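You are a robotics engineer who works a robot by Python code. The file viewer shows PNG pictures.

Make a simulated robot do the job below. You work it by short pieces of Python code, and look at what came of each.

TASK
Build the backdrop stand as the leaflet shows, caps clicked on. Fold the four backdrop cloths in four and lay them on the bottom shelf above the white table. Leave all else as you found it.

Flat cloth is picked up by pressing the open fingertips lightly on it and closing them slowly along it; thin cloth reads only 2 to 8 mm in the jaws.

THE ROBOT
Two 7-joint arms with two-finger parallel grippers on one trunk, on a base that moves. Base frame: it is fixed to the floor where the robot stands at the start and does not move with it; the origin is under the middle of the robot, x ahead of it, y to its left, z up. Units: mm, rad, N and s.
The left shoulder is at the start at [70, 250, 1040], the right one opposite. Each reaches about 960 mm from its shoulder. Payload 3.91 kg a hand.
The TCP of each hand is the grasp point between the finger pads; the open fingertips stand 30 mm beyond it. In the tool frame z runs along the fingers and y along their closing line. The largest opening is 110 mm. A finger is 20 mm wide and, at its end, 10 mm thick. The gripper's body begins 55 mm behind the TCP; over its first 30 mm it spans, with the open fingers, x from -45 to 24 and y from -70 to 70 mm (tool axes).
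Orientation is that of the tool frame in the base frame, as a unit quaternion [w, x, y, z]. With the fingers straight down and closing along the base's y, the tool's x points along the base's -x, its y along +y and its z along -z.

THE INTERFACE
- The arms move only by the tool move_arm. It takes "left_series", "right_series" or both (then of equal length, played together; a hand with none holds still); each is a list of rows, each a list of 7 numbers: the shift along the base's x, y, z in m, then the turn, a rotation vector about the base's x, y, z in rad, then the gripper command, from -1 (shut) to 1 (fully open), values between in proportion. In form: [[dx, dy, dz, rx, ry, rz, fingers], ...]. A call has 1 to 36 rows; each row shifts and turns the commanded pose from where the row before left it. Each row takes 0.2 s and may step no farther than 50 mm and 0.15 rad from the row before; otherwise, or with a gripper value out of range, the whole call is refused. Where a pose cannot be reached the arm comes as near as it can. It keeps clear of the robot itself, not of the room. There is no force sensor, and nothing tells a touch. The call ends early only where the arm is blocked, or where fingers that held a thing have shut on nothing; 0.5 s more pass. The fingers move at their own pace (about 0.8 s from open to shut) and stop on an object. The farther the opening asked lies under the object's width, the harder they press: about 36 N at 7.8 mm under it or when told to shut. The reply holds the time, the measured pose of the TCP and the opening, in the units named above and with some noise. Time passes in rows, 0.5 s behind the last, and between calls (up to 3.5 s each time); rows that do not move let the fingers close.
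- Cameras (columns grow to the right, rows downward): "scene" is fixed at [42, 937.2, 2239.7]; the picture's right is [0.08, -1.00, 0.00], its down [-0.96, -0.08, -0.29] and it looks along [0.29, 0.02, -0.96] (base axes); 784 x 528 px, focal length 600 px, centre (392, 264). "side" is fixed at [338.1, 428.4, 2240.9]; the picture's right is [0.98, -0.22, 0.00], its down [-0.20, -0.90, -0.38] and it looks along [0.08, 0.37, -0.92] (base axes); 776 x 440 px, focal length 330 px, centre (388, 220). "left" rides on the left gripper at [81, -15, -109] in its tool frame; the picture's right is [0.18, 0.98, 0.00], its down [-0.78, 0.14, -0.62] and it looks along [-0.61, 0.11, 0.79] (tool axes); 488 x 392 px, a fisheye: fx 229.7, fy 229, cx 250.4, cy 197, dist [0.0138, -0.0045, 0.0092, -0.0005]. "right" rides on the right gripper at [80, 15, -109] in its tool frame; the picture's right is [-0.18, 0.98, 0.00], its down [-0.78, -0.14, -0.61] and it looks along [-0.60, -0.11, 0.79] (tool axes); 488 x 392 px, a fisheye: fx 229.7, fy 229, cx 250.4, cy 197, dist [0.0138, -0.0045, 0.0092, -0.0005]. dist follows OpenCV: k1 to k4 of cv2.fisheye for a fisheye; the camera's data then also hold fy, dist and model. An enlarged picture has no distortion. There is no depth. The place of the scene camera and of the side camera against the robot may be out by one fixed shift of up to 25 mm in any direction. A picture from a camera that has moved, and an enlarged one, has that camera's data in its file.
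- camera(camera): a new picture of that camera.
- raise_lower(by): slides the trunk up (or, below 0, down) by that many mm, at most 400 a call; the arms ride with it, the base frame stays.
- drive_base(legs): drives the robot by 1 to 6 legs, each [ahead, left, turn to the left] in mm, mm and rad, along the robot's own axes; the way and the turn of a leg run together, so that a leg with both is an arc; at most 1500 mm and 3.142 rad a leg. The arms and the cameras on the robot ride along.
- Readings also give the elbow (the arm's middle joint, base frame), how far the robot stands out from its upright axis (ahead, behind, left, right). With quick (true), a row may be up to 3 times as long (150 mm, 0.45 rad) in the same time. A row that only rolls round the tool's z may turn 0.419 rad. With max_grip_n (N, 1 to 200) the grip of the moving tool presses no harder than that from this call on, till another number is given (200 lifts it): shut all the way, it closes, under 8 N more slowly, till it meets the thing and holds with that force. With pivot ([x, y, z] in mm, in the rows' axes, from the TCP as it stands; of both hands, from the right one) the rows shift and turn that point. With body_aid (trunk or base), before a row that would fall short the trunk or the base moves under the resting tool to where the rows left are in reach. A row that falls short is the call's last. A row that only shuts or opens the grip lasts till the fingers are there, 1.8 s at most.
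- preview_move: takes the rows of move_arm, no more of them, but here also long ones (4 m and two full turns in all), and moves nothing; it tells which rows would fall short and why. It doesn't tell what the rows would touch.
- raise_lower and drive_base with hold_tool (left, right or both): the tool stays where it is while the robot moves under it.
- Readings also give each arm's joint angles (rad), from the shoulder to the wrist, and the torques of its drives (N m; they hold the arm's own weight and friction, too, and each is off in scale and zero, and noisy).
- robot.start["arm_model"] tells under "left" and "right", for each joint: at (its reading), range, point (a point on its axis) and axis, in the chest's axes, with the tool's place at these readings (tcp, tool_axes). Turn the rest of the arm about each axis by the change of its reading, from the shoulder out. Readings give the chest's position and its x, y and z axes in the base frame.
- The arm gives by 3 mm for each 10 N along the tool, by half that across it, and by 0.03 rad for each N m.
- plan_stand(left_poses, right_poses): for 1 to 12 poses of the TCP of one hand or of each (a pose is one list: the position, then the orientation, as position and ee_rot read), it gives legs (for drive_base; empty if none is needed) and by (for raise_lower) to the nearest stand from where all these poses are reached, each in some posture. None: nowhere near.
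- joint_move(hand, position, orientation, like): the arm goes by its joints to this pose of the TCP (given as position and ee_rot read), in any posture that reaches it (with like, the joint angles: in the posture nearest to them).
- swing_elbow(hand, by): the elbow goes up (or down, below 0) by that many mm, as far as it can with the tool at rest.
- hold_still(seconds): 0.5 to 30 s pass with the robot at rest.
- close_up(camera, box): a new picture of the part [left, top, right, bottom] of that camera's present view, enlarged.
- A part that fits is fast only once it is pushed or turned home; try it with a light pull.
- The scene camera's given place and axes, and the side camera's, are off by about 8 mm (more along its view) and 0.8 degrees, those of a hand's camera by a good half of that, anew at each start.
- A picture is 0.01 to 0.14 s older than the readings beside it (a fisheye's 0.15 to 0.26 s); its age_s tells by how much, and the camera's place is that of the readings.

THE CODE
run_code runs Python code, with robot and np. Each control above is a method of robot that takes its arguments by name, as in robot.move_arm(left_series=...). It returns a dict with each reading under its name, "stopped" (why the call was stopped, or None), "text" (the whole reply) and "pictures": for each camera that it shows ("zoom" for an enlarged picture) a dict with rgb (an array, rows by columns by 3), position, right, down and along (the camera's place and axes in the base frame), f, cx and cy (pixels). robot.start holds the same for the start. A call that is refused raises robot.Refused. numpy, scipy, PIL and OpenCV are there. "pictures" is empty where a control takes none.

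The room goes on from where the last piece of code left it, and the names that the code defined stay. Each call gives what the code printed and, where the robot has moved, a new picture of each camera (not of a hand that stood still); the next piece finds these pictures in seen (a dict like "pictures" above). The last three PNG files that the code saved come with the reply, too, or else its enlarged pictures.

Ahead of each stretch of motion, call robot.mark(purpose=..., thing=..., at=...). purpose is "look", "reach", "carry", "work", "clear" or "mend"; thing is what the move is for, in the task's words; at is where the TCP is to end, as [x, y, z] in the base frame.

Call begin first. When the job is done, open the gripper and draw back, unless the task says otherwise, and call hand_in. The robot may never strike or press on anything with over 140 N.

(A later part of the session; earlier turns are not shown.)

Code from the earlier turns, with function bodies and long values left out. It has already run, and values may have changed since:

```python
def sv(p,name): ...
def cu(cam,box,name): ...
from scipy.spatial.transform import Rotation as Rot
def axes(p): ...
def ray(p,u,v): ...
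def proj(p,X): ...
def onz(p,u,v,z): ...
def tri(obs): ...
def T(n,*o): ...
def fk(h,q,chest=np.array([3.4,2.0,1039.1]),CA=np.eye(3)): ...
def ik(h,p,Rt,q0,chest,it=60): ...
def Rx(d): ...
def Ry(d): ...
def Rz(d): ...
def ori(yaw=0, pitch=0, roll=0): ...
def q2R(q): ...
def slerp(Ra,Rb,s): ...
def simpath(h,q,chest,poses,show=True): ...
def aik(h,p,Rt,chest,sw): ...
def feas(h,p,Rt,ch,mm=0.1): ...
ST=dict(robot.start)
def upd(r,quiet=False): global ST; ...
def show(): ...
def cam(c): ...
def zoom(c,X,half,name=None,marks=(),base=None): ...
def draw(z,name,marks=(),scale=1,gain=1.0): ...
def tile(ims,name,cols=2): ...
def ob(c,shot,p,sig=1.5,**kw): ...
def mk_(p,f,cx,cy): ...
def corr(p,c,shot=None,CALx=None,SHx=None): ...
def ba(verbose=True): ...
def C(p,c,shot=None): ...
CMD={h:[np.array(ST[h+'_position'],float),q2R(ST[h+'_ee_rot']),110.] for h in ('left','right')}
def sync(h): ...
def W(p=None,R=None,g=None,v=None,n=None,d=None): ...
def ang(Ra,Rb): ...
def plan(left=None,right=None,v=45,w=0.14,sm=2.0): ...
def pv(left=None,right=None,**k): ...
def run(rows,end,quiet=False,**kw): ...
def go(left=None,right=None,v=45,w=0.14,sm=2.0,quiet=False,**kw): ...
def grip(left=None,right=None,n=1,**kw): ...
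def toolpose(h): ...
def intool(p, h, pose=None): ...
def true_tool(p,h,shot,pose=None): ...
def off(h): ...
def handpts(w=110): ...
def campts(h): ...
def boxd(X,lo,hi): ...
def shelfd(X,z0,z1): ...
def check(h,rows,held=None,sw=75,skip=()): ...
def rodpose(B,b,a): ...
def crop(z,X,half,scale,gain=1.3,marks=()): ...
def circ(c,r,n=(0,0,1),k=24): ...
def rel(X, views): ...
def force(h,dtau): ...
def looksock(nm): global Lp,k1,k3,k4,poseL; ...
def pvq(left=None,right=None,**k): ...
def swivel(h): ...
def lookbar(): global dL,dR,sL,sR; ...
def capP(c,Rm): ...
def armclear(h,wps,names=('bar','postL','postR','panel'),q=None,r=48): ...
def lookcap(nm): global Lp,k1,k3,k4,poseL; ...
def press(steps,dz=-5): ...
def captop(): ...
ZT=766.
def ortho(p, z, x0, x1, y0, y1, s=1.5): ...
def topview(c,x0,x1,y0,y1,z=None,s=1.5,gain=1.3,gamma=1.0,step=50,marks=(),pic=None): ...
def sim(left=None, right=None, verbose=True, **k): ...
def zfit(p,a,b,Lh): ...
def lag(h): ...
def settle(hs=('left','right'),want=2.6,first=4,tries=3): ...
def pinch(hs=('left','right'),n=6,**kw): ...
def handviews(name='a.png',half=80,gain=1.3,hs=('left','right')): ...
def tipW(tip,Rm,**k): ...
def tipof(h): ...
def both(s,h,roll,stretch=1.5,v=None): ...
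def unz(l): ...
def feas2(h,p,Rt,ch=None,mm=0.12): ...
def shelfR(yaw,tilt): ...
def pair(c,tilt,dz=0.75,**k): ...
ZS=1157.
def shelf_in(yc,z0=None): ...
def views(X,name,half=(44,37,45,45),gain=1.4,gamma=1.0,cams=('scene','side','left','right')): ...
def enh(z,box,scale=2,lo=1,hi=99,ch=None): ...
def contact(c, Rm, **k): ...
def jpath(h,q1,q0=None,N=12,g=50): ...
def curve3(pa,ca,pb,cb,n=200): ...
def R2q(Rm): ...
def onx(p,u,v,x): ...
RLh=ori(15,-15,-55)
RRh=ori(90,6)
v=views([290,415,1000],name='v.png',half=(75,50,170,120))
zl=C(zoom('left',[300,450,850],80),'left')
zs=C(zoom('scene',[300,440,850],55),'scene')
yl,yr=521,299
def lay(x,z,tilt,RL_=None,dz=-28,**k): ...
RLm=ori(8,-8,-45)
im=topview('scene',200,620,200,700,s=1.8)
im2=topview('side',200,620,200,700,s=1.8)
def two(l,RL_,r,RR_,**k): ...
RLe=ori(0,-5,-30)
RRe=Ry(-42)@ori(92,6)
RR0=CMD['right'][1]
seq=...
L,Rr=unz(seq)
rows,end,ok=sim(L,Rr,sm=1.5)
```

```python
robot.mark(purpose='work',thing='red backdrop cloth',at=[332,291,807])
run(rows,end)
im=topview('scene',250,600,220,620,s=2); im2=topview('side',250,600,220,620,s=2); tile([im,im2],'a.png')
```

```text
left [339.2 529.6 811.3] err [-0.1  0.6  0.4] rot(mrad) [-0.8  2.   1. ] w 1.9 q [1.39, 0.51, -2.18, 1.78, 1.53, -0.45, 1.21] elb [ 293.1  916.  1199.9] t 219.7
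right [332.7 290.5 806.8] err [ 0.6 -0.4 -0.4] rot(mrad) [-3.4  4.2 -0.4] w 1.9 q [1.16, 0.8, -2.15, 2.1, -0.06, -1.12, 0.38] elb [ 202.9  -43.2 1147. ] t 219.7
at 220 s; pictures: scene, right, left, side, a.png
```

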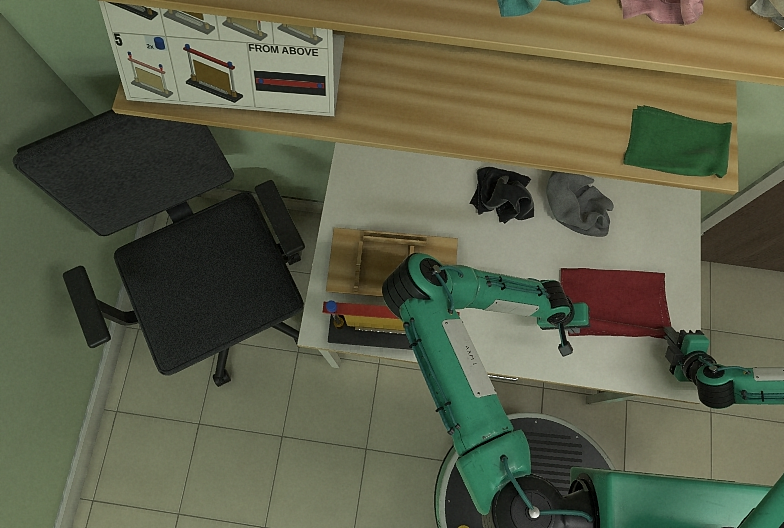

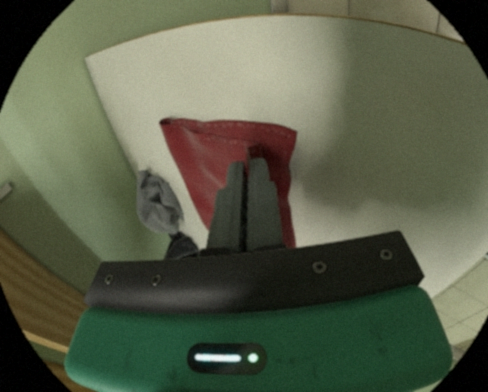

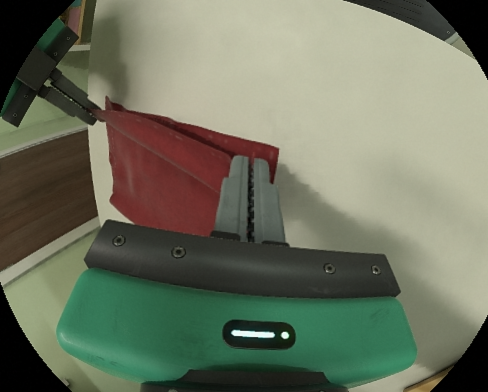

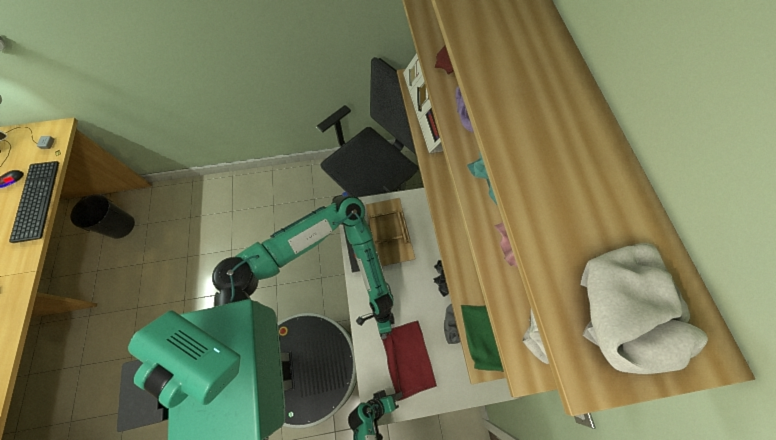

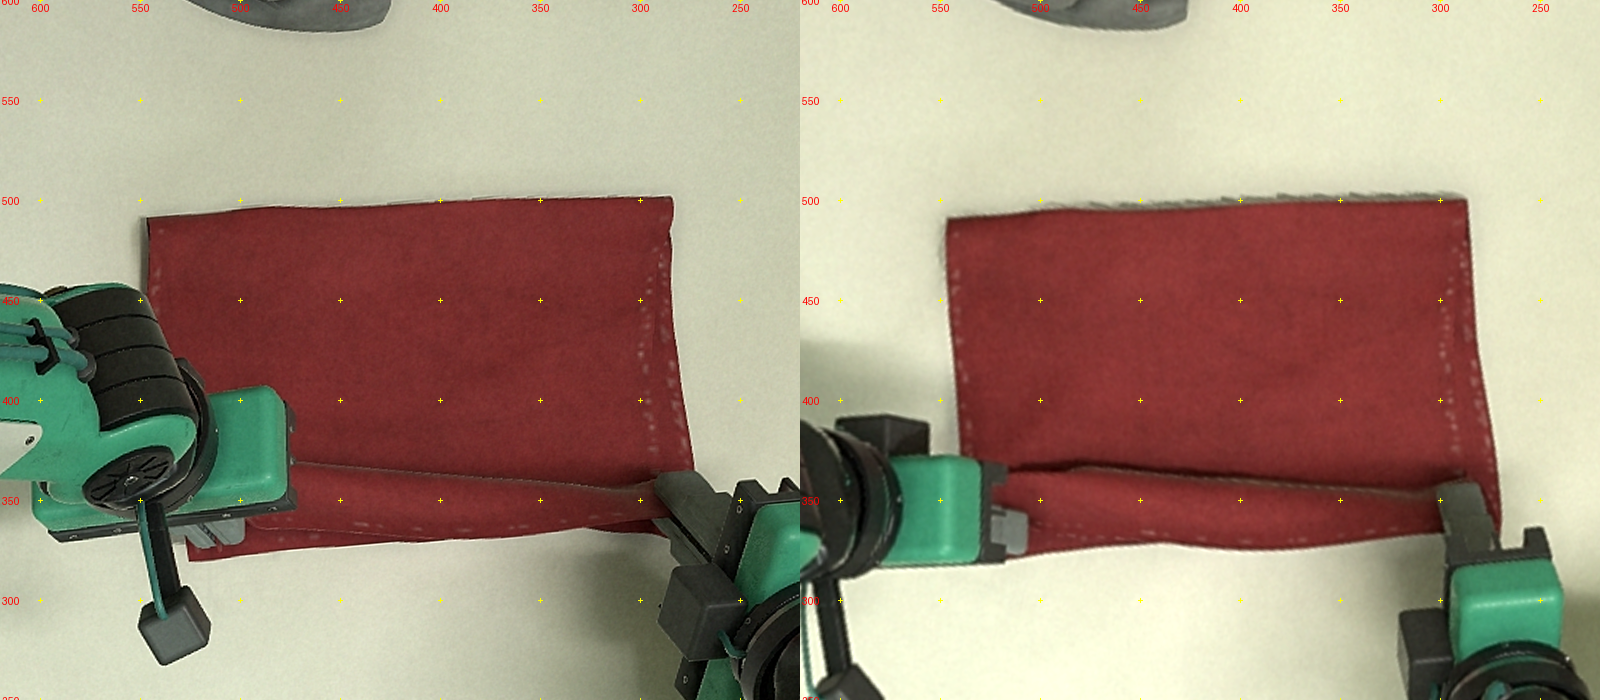

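```python
RL2=ori(5,7); RR2=ori(185,7)
tl,tr_=tipof('left'),tipof('right')
L=[W(g=16,n=2),tipW(tl+[-8,14,26],RLe,v=20),tipW([335,480,ZT+75],slerp(RLe,RL2,.45),g=35),tipW([344,402,ZT+45],RL2,g=46)]
Rr=[W(g=16,n=2),tipW(tr_+[-24,-3,24],RRe,v=20),tipW([385,320,ZT+90],slerp(RRe,RR2,.4),g=35),tipW([481,414,ZT+45],RR2,g=46)]
rows,end,ok=sim(L,Rr,sm=1)
```

```text
18 rows; ik err 0.000 limit (0.02, 'right', 3, 11) {('l', 'hand', 'table'): (17, 1), ('r', 'hand', 'table'): (14, 1), 'hand-hand': (5, 12)}
   every row is in reach
   left [1.51, -0.04, -2.19, 1.64, 1.32, -1.0, 1.89] [ 343.4  701.7 1242.5]
   right [1.59, 0.15, -2.34, 1.29, 1.99, -0.93, -2.29] [ 343.3  186.9 1269.5]
at 220 s; pictures: scene, side
```

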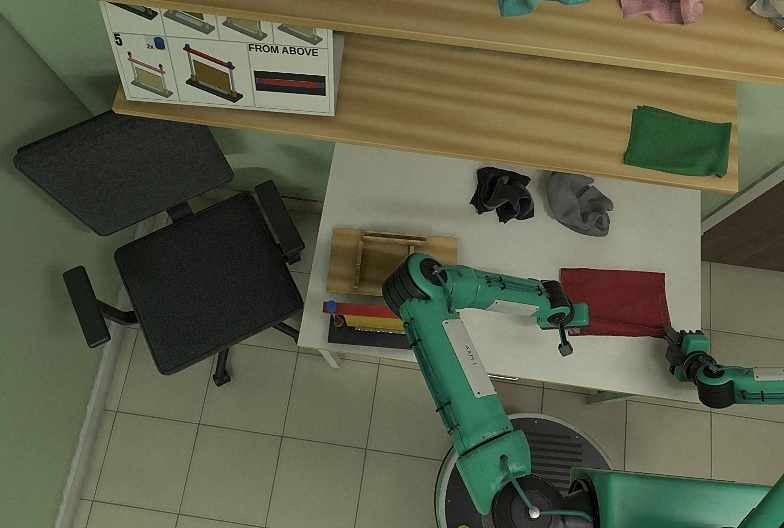

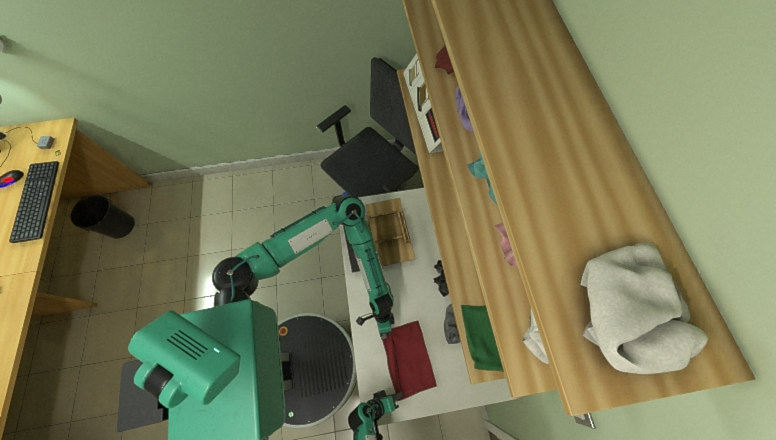

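```python
L=[W(g=16,n=2),tipW(tl+[-8,14,26],RLe,v=20),tipW([325,515,ZT+75],slerp(RLe,RL2,.35),g=35),tipW([330,470,ZT+65],slerp(RLe,RL2,.7),g=46),tipW([344,402,ZT+45],RL2,g=46)]
Rr=[W(g=16,n=2),tipW(tr_+[-24,-3,24],RRe,v=20),tipW([410,305,ZT+85],slerp(RRe,RR2,.4),g=35),tipW([470,355,ZT+70],slerp(RRe,RR2,.8),g=46),tipW([481,414,ZT+45],RR2,g=46)]
rows,end,ok=sim(L,Rr,sm=1)
print(handpts(46).min(0),handpts(46).max(0))
```

```text
18 rows; ik err 0.000 limit (0.02, 'right', 3, 10) {('l', 'hand', 'table'): (17, 1), ('r', 'hand', 'table'): (14, 1)}
   every row is in reach
   left [1.5, -0.03, -2.17, 1.64, 1.31, -1.01, 1.88] [ 343.2  705.  1237.7]
   right [1.59, 0.15, -2.34, 1.29, 1.98, -0.93, -2.29] [ 343.2  186.  1268.5]
[ -49.5  -70.  -215. ] [50. 70. 30.]
at 220 s; pictures: scene, side
```

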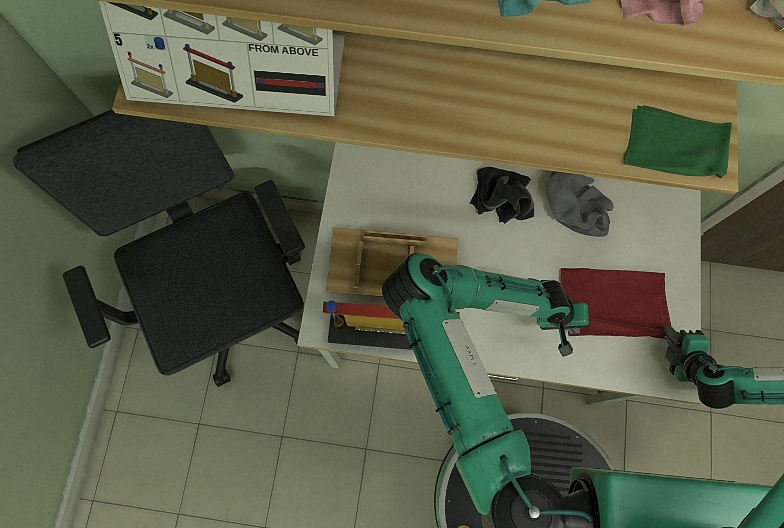

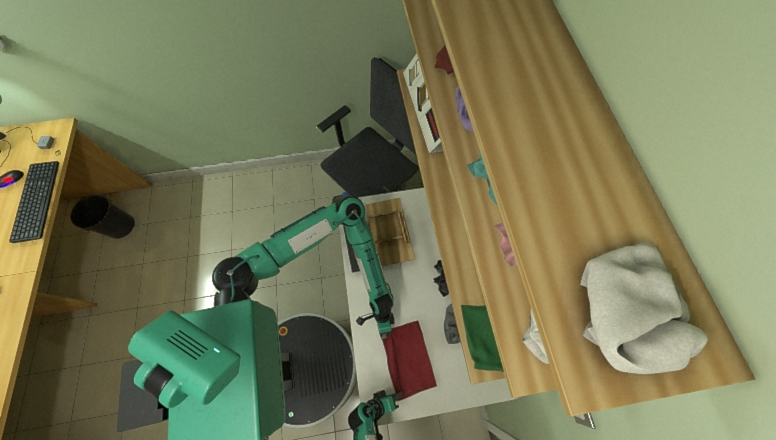

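```python
robot.mark(purpose='clear',thing='red backdrop cloth',at=[400,305,880])
go(L[:3],Rr[:3],sm=1)
im=topview('scene',250,600,220,620,s=2); im2=topview('side',250,600,220,620,s=2)
pl=C(cam('left'),'left'); pr=C(cam('right'),'right')
im3=topview('left',250,600,220,620,s=2,pic=pl); im4=topview('right',250,600,220,620,s=2,pic=pr)
tile([im,im2,im3,im4],'a.png')
```

```text
left [325.6 525.2 869.3] err [0.5 0.2 0. ] rot(mrad) [-3.1 -2.   0.7] w 33.6 q [1.52, 0.48, -2.16, 1.96, 1.26, -0.69, 1.63] elb [ 307.2  903.1 1247.2] t 223.2
right [399.9 297.5 878.2] err [ 0.6 -0.5  0.1] rot(mrad) [2.  2.3 4.9] w 35.9 q [1.55, 0.8, -2.2, 2.02, 0.79, -0.72, -0.7] elb [ 233.   -40.9 1257.1] t 223.2
at 223 s; pictures: scene, right, left, side, a.png
```

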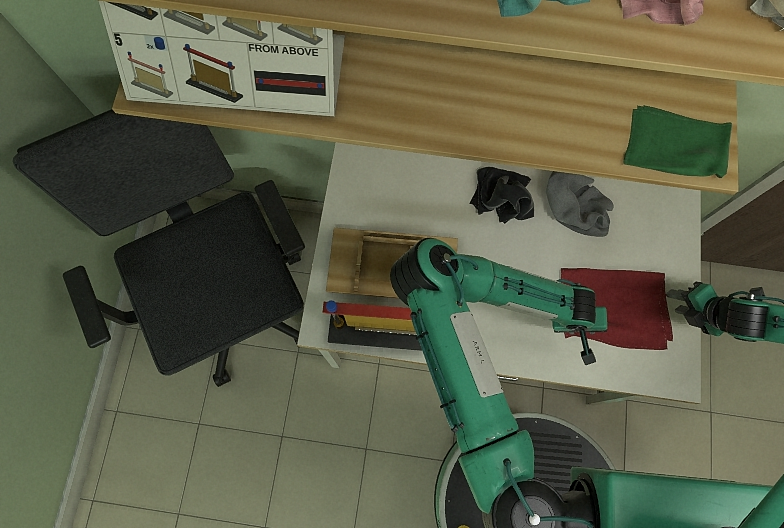

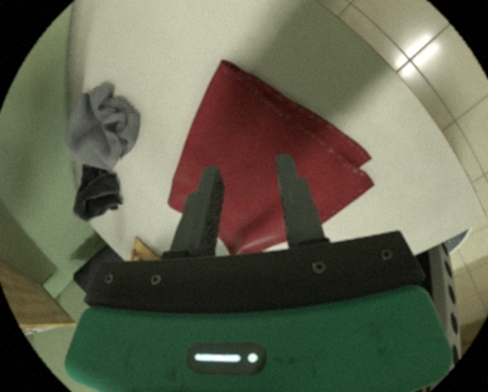

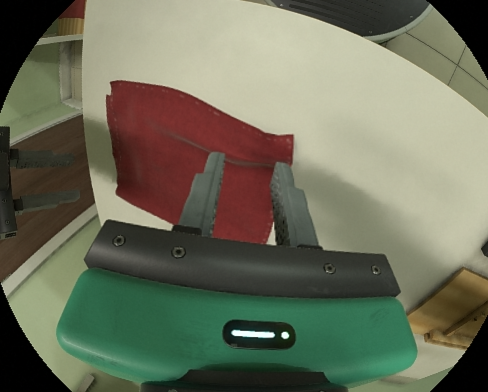

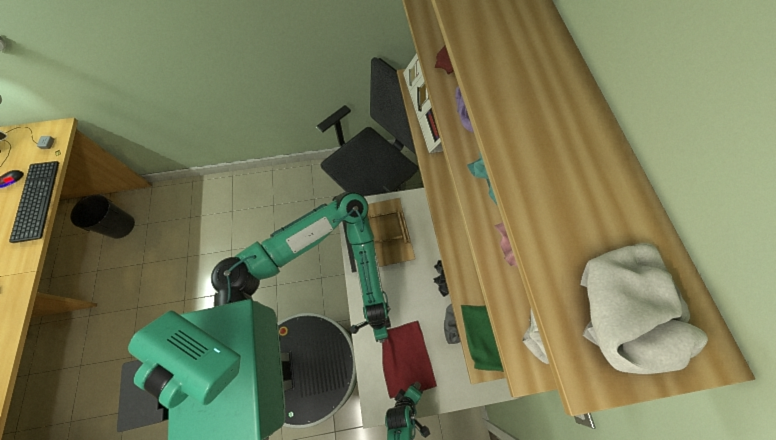

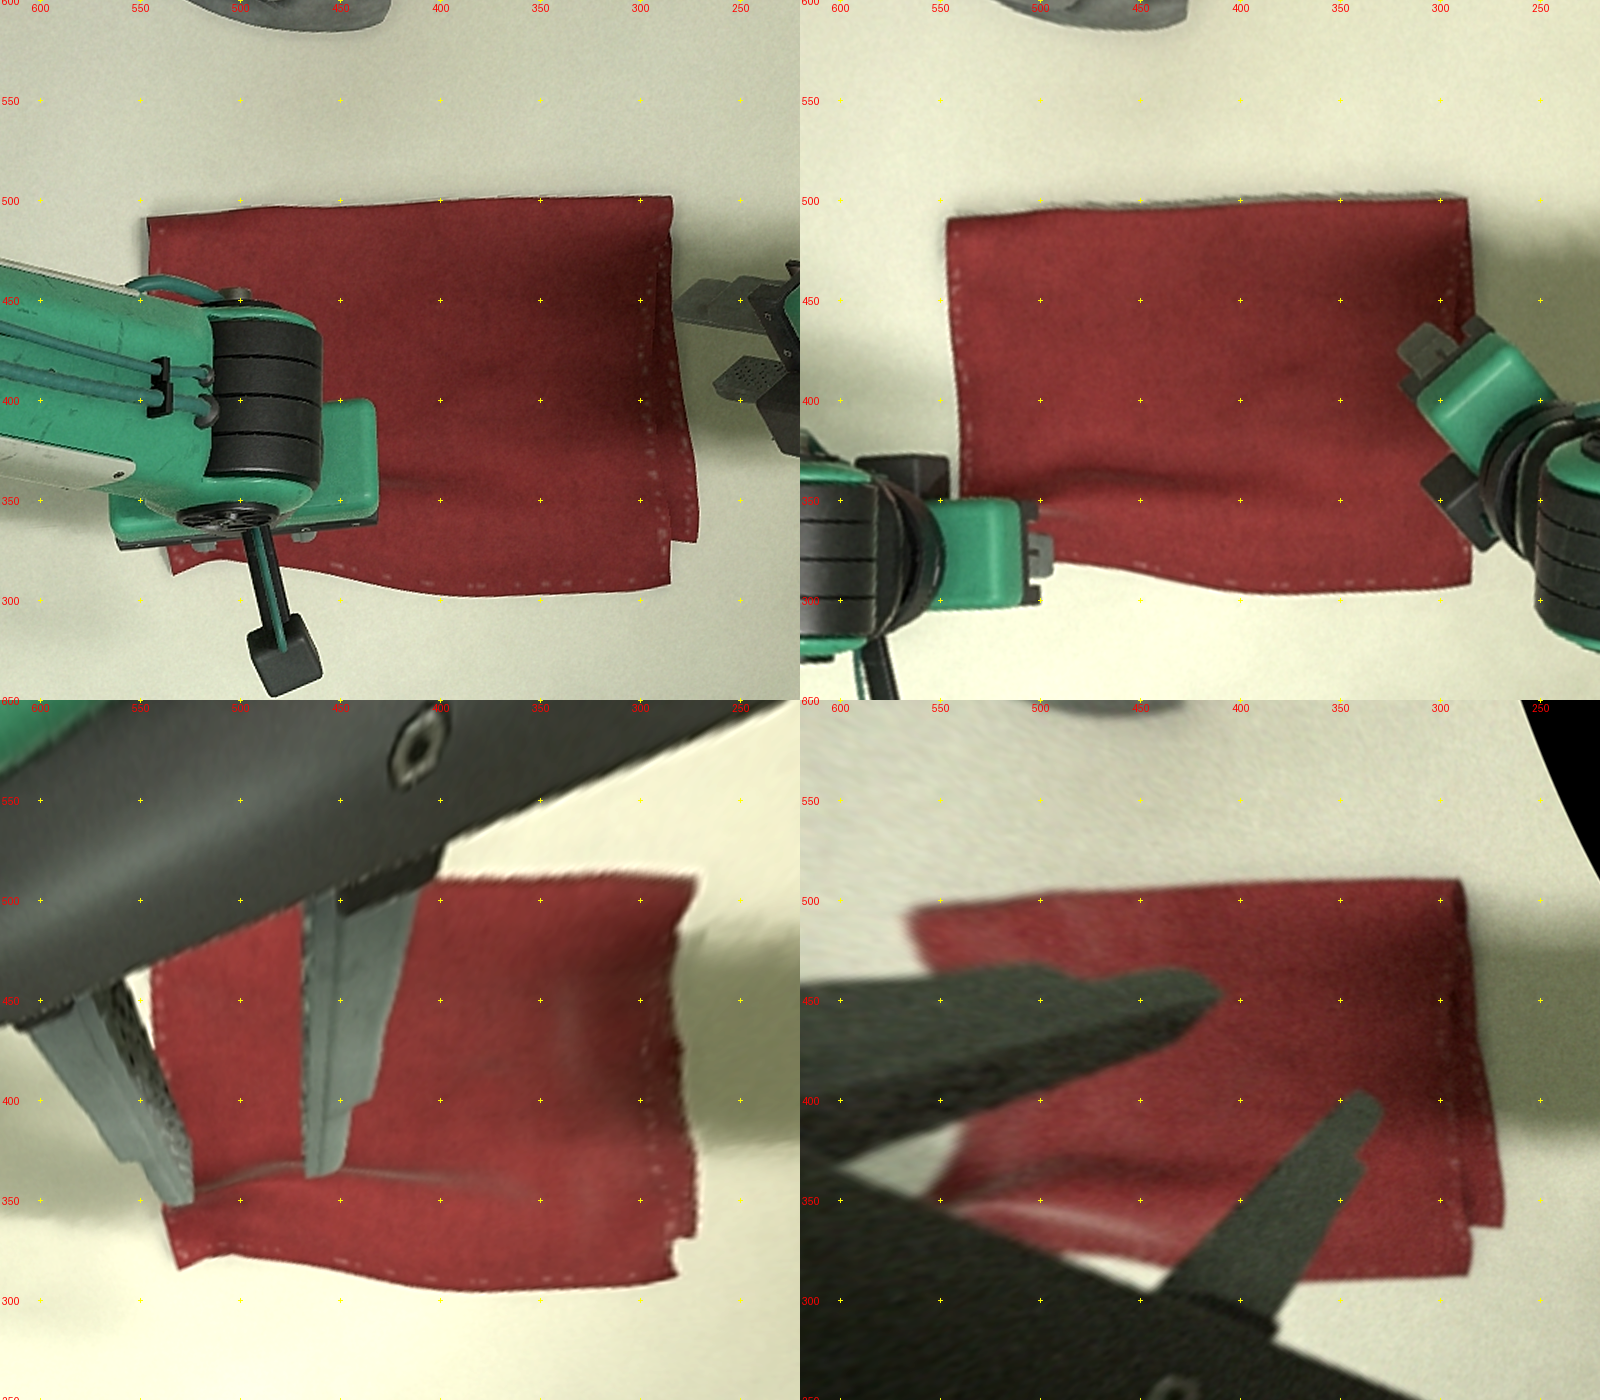

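```python
RL2=ori(4.6,3); RR2=ori(184.6,3)
pL=np.array([349,405,763.8]); pR=np.array([480,415.5,761.5])
L=[tipW([332,465,ZT+62],slerp(CMD['left'][1],RL2,.55),g=48),tipW(pL+[0,0,32],RL2,g=48),tipW(pL+[0,0,5],RL2,v=20)]
Rr=[tipW([472,355,ZT+70],slerp(CMD['right'][1],RR2,.65),g=48),tipW(pR+[0,0,34],RR2,g=48),tipW(pR+[0,0,5],RR2,v=20)]
rows,end,ok=sim(L,Rr,sm=1)
robot.mark(purpose='reach',thing='red backdrop cloth',at=[349,405,792])
if ok:
    run(rows,end); settle(first=6,want=3.2)
handviews()
```

```text
10 rows; ik err 0.000 limit (0.2, 'right', 3, 3) {('l', 'hand', 'table'): (8, 9), ('r', 'hand', 'table'): (6, 9), 'arm-hand': (33, 9)}
   every row is in reach
   left [1.41, -0.02, -2.18, 1.52, 1.35, -0.97, 1.75] [ 338.4  707.3 1201.5]
   right [1.48, 0.17, -2.29, 1.27, 1.79, -0.88, -2.19] [ 340.   179.8 1227.8]
left [347.6 405.8 799.3] err [0.2 0.9 0.5] rot(mrad) [-0.1  2.3 -4.2] w 47.6 q [1.42, -0.02, -2.18, 1.53, 1.35, -0.97, 1.76] elb [ 337.8  709.1 1203.9] t 226.1
right [482.  416.4 795.6] err [ 0.4  0.8 -0.9] rot(mrad) [2.1 1.8 1.7] w 47.2 q [1.41, 0.23, -2.13, 1.28, 1.64, -0.98, -2.16] elb [ 330.1  158.9 1202. ] t 226.1
{'left': (795.1, np.float64(2.3)), 'right': (792.5, np.float64(2.0))}
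{'left': (795.0, np.float64(3.5)), 'right': (791.8, np.float64(2.9))}
at 228 s; pictures: scene, right, left, side, a.png
```

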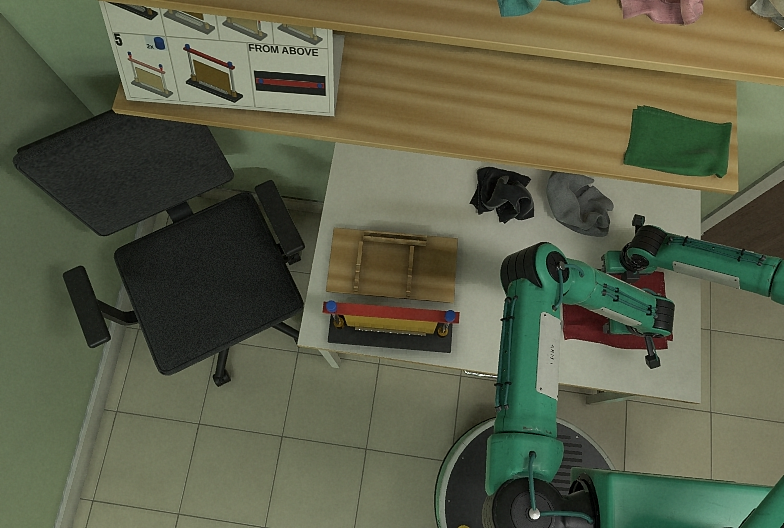

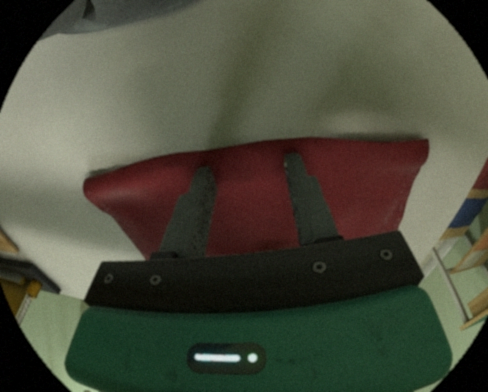

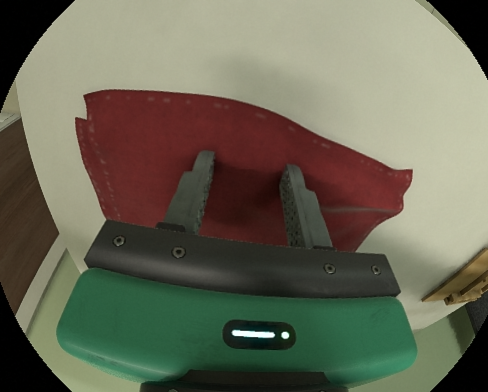

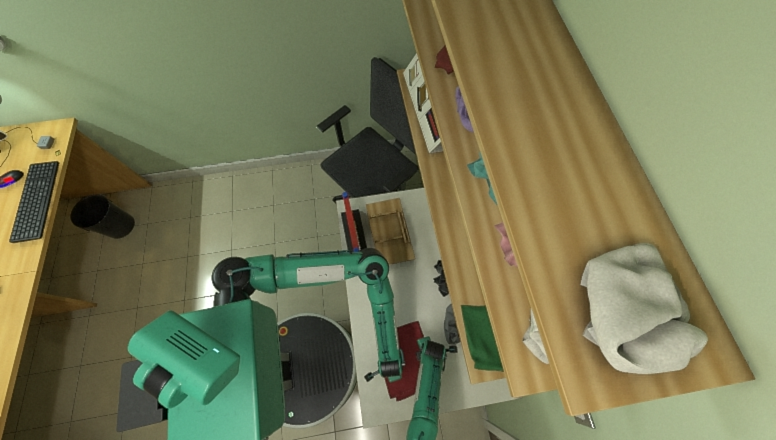

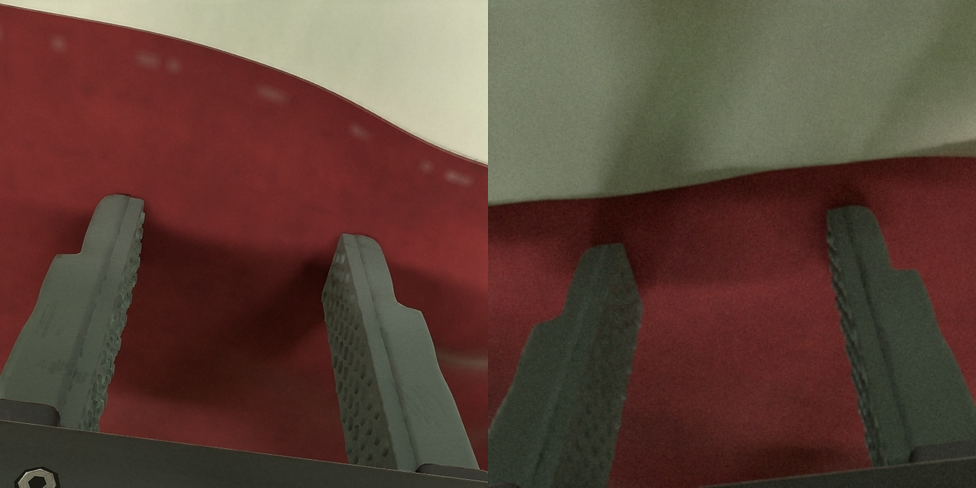

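```python
robot.mark(purpose='work',thing='red backdrop cloth',at=[349,405,945])
pinch()
print(ST['left_grip_width'],ST['right_grip_width'])
tL=pL.copy(); tR=pR.copy(); half_=np.linalg.norm((pR-pL)[:2])/2
def pairY(c,yaw,tilt,half=None,dz=1.0,pit=3,**k):
    # yaw: left hand's yaw (left hand sits on its camera side); tilt: fingers lean toward the left hand's +y... about the hand line
    half=half_ if half is None else half
    u=Rz(yaw)@np.array([-1.,0,0]); T_=Rot.from_rotvec(-u*np.radians(tilt)).as_matrix(); c=np.array(c,float)
    return tipW(c+u*half+[0,0,dz],T_@ori(yaw,pit),**k),tipW(c-u*half-[0,0,dz],T_@ori(yaw+180,pit),**k)
c0=(pL+pR)/2
if min(ST['left_grip_width'],ST['right_grip_width'])>1.2:
    L,Rr=unz([pairY(c0+[0,0,40],4.6,0,v=25),pairY(c0+[0,5,150],-5,0,v=40)])
    rows,end,ok=sim(L,Rr,sm=1)
    if ok: run(rows,end)
v=views(c0+[0,0,100],name='v.png',half=(60,45,190,190))
```

```text
left [348.1 405.8 795. ] err [0.7 0.9 3.5] rot(mrad) [ 1.9  2.4 -2.2] w 8.6 q [1.41, -0.02, -2.18, 1.52, 1.35, -0.97, 1.75] elb [ 337.1  708.1 1200. ] t 239.2
right [482.5 416.3 791.9] err [0.9 0.7 3. ] rot(mrad) [-2.1  5.6  1.8] w 8.1 q [1.4, 0.22, -2.13, 1.26, 1.64, -0.99, -2.18] elb [ 329.1  160.9 1196.9] t 239.2
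8.6 8.1
6 rows; ik err 0.000 limit (0.38, 'left', 2, 0) {('l', 'hand', 'table'): (12, 0), ('r', 'hand', 'table'): (9, 0), 'arm-hand': (31, 0), 'arm-arm': (34, 0), ('r', 'hand', 'shelf1'): (20, 5), ('r', 'arm', 'shelf1'): (22, 5)}
   every row is in reach
   left [1.66, 0.09, -2.05, 1.76, 1.52, -1.09, 1.59] [ 343.7  751.  1303.7]
   right [1.64, 0.33, -2.06, 1.5, 1.74, -1.13, -1.96] [ 328.   117.9 1293. ]
left [347.3 422.4 944. ] err [-0.2  1.3  0.4] rot(mrad) [-1.9 -3.6  1.2] w 3.3 q [1.67, 0.09, -2.05, 1.78, 1.51, -1.09, 1.61] elb [ 343.1  753.  1306. ] t 241.4
right [482.  409.7 941. ] err [ 0.5  0.3 -0.6] rot(mrad) [4.1 7.5 3.1] w 3.6 q [1.66, 0.34, -2.07, 1.51, 1.75, -1.12, -1.96] elb [ 326.1  118.9 1298.1] t 241.4
at 243 s; pictures: scene, right, left, side, v.png
```

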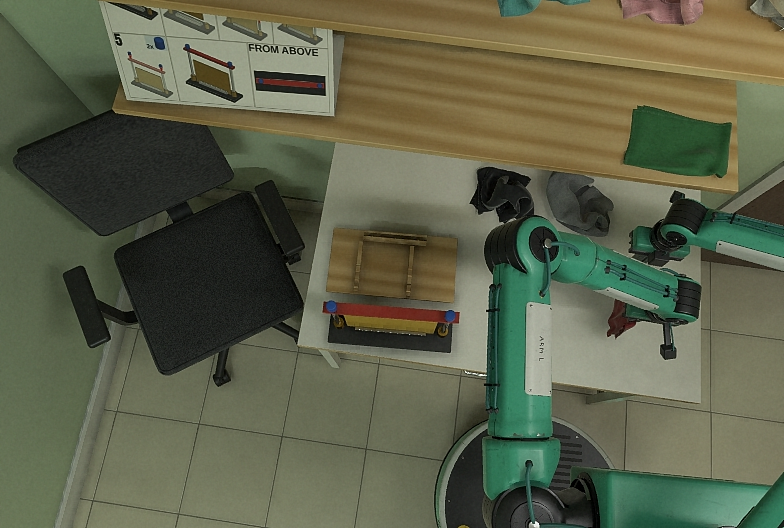

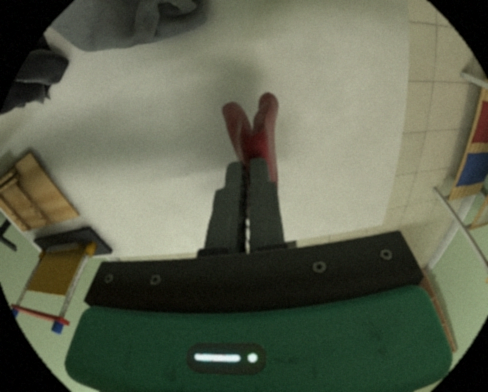

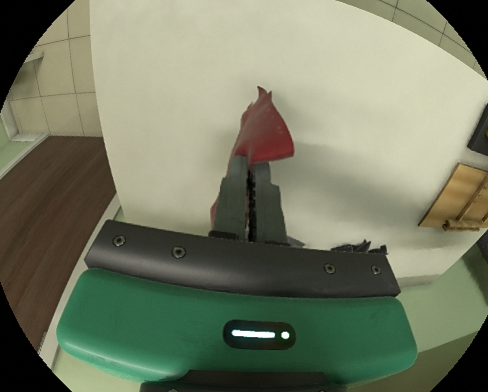

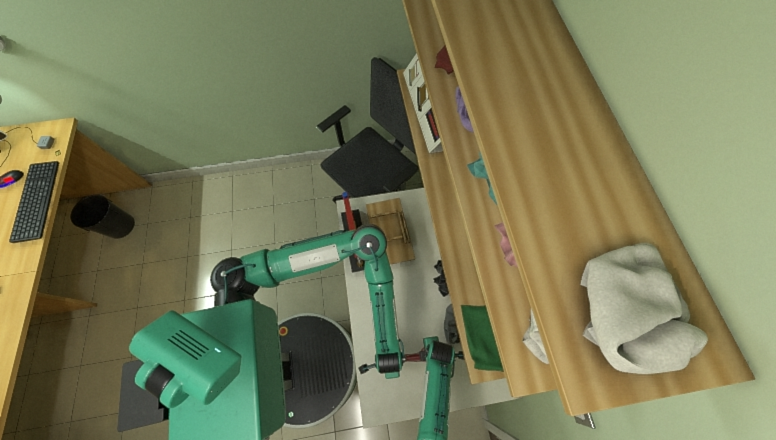

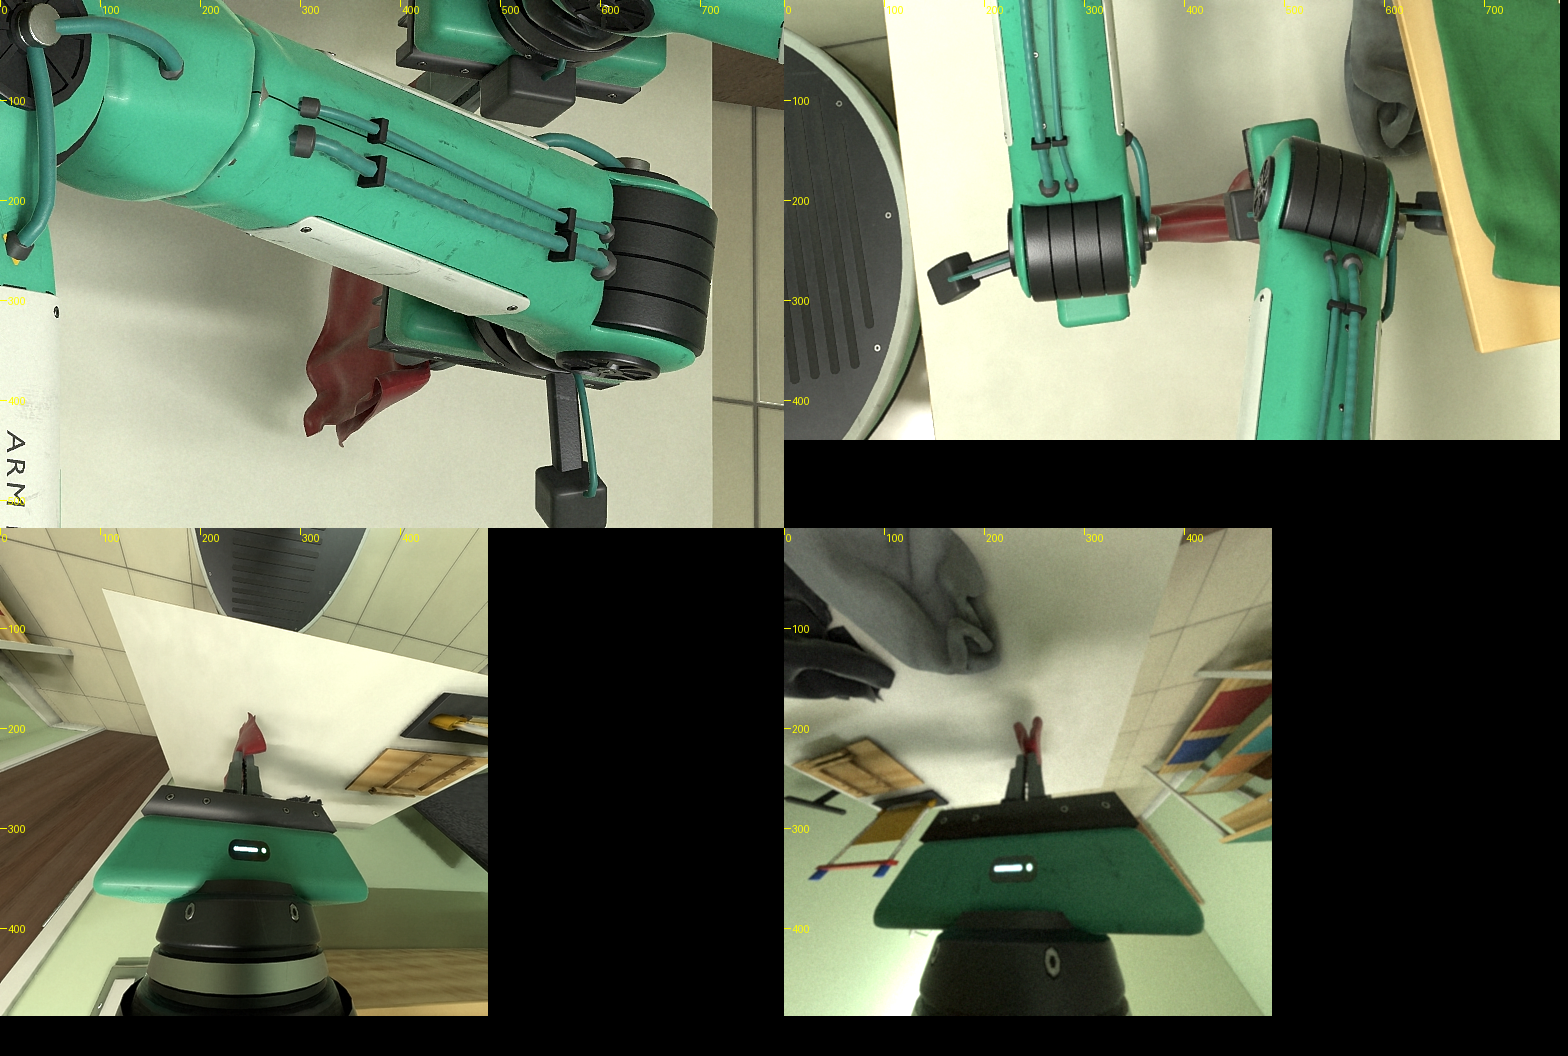

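```python
im=topview('scene',520,860,280,1200,z=ZS+3,s=1.5); im.save('a.png')
yc=626; fx=shelf_in(yc)
def P(d,h,tilt,**k): return pairY(fx(d)+[0,0,ZS+h],-93.3,tilt,**k)
seq=[pairY([395,470,950],-50,0),pairY([395,540,1050],-93.3,22),pairY([440,605,1235],-93.3,55),P(-40,146,70),P(200,138,70)]
L,Rr=unz(seq); rows,end,ok=sim(L,Rr,sm=2)
```

```text
26 rows; ik err 0.000 limit (0.17, 'left', 4, 15) {('r', 'hand', 'shelf1'): (22, 0), ('r', 'arm', 'shelf1'): (24, 0)}
   every row is in reach
   left [2.04, 0.52, -2.14, 1.32, 0.87, -0.54, -0.22] [ 268.1  914.  1428.7]
   right [2.01, -0.11, -2.17, 0.95, 1.03, -0.82, -0.02] [ 309.5  292.1 1431.6]
at 243 s; pictures: scene, side, a.png
```

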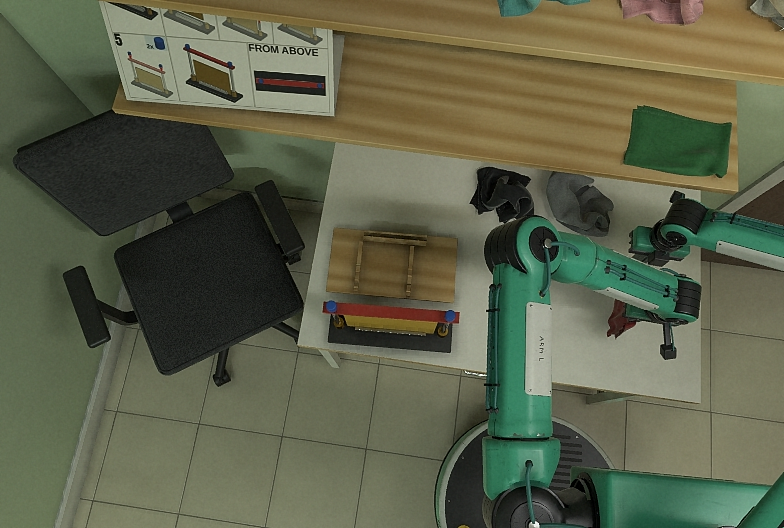

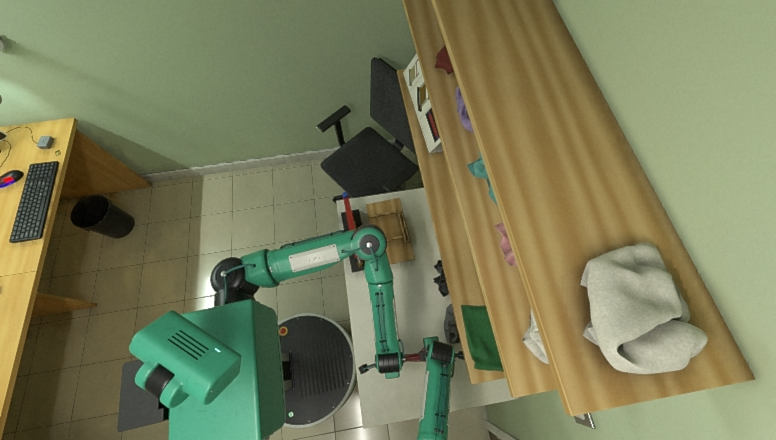

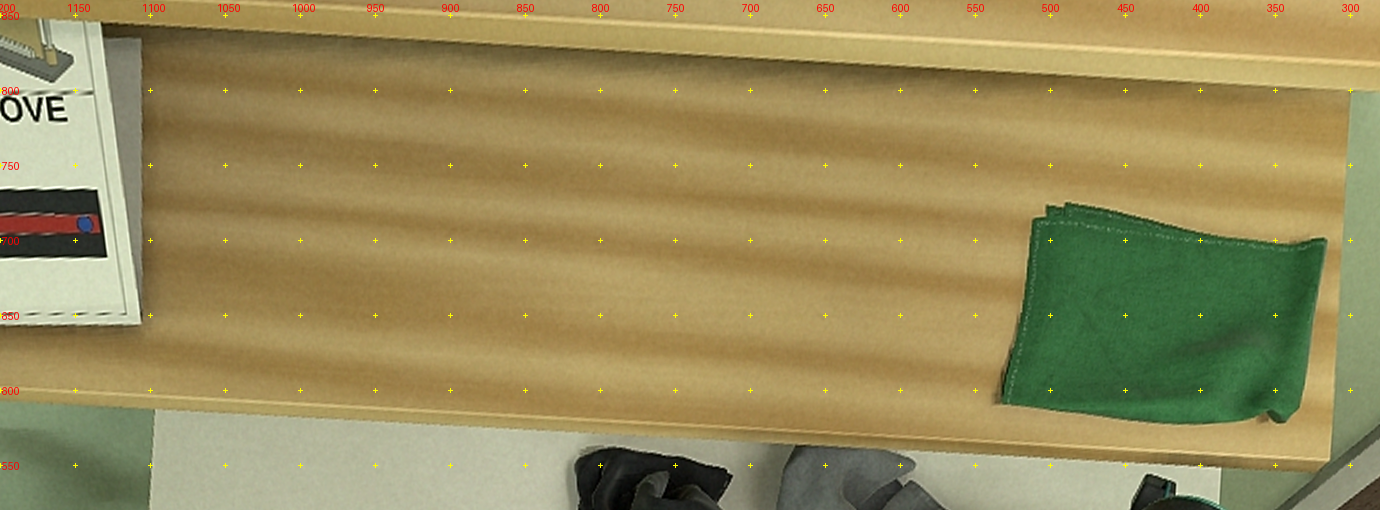

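```python
yc=623; fx=shelf_in(yc)
seq=[pairY([395,470,950],-50,0),pairY([395,540,1050],-93.3,22),pairY([440,603,1235],-93.3,55),P(-40,146,70),P(200,138,70),P(212,104,72,v=25),P(150,86,72,v=30),P(98,72,70,v=30)]
L,Rr=unz(seq); rows,end,ok=sim(L,Rr,sm=1.5)
robot.mark(purpose='carry',thing='red backdrop cloth',at=[600,690,1190])
if ok: run(rows,end)
v=views(fx(120)+[0,0,ZS+30],name='v.png',half=(60,45,150,150))
```

```text
31 rows; ik err 0.000 limit (0.17, 'left', 4, 15) {('r', 'hand', 'shelf1'): (23, 0), ('r', 'arm', 'shelf1'): (24, 0)}
   every row is in reach
   left [2.0, 0.72, -2.08, 1.75, 0.52, -0.76, 0.04] [ 233.7  983.6 1395.3]
   right [2.08, -0.04, -2.21, 1.42, 0.83, -1.02, 0.37] [ 299.7  263.4 1459.7]
left [ 647.2  693.1 1240.8] err [0.3 0.9 0.6] rot(mrad) [ 5.9  1.3 -1.8] w 3.3 q [2.0, 0.72, -2.07, 1.76, 0.53, -0.78, 0.02] elb [ 230.9  986.1 1396.1] t 250.0
right [ 639.5  557.8 1237.9] err [ 0.4 -0.1 -0.3] rot(mrad) [-0.5 -0.9  3.3] w 3.3 q [2.04, 0.01, -2.12, 1.44, 0.77, -1.08, 0.32] elb [ 306.   245.8 1443.9] t 250.0
at 250 s; pictures: scene, right, left, side, v.png
```

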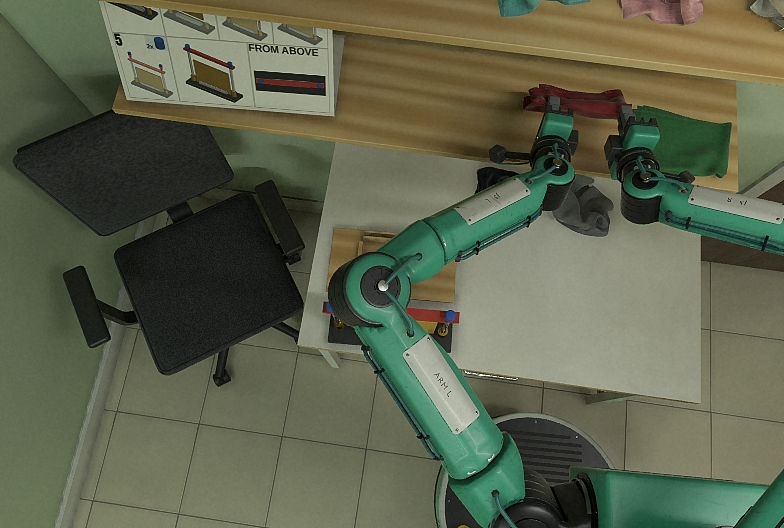

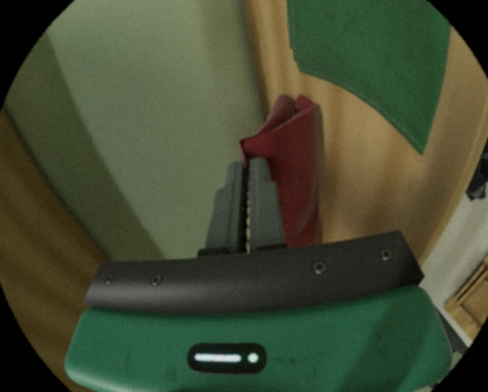

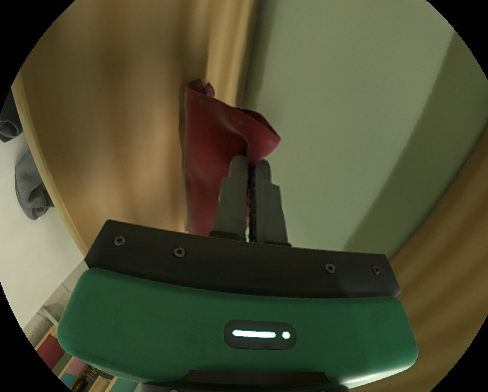

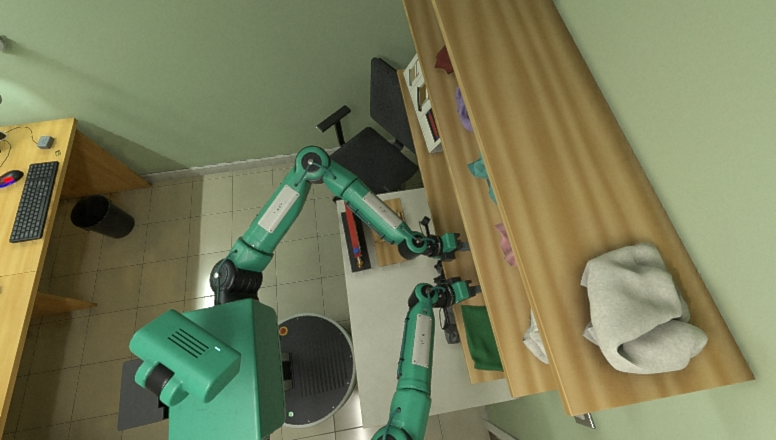

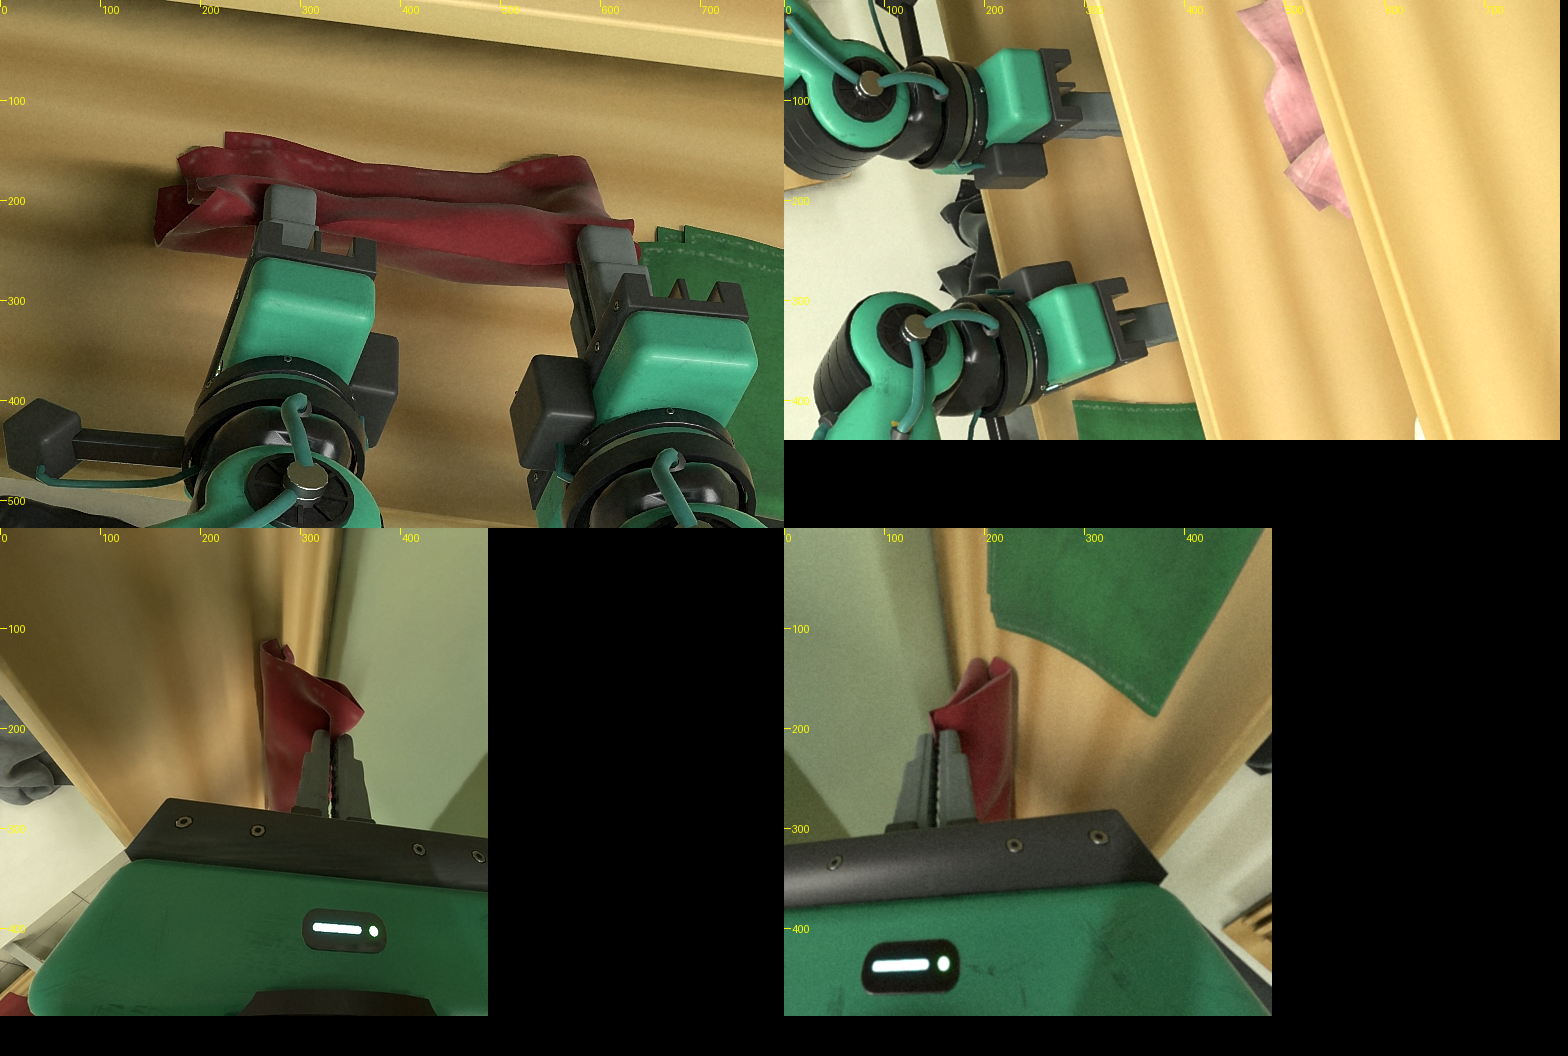

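```python
seq=[P(64,42,66,v=25),P(40,18,62,v=20)]
L,Rr=unz(seq); rows,end,ok=sim(L,Rr,sm=1)
if ok: run(rows,end)
v=views(fx(100)+[0,0,ZS+10],name='v.png',half=(55,45,130,130))
```

```text
5 rows; ik err 0.000 limit (0.41, 'right', 2, 0) {('l', 'hand', 'shelf1'): (10, 4), ('r', 'hand', 'shelf1'): (8, 4)}
   every row is in reach
   left [2.0, 0.78, -2.12, 1.91, 0.6, -0.83, 0.02] [ 219.5 1003.6 1389.7]
   right [2.01, 0.02, -2.1, 1.58, 0.85, -1.14, 0.36] [ 312.4  242.5 1436.4]
left [ 590.4  696.  1190.5] err [-0.2  0.5  0.4] rot(mrad) [-1.3 -3.7  0.9] w 3.3 q [2.0, 0.79, -2.1, 1.92, 0.6, -0.85, 0.01] elb [ 215.9 1006.9 1386.1] t 251.4
right [ 583.   561.  1187.9] err [ 0.2 -0.1 -0.2] rot(mrad) [-4.9 -0.2  3.4] w 3.3 q [2.02, 0.03, -2.1, 1.59, 0.85, -1.14, 0.35] elb [ 307.9  239.7 1439. ] t 251.4
at 251 s; pictures: scene, right, left, side, v.png
```

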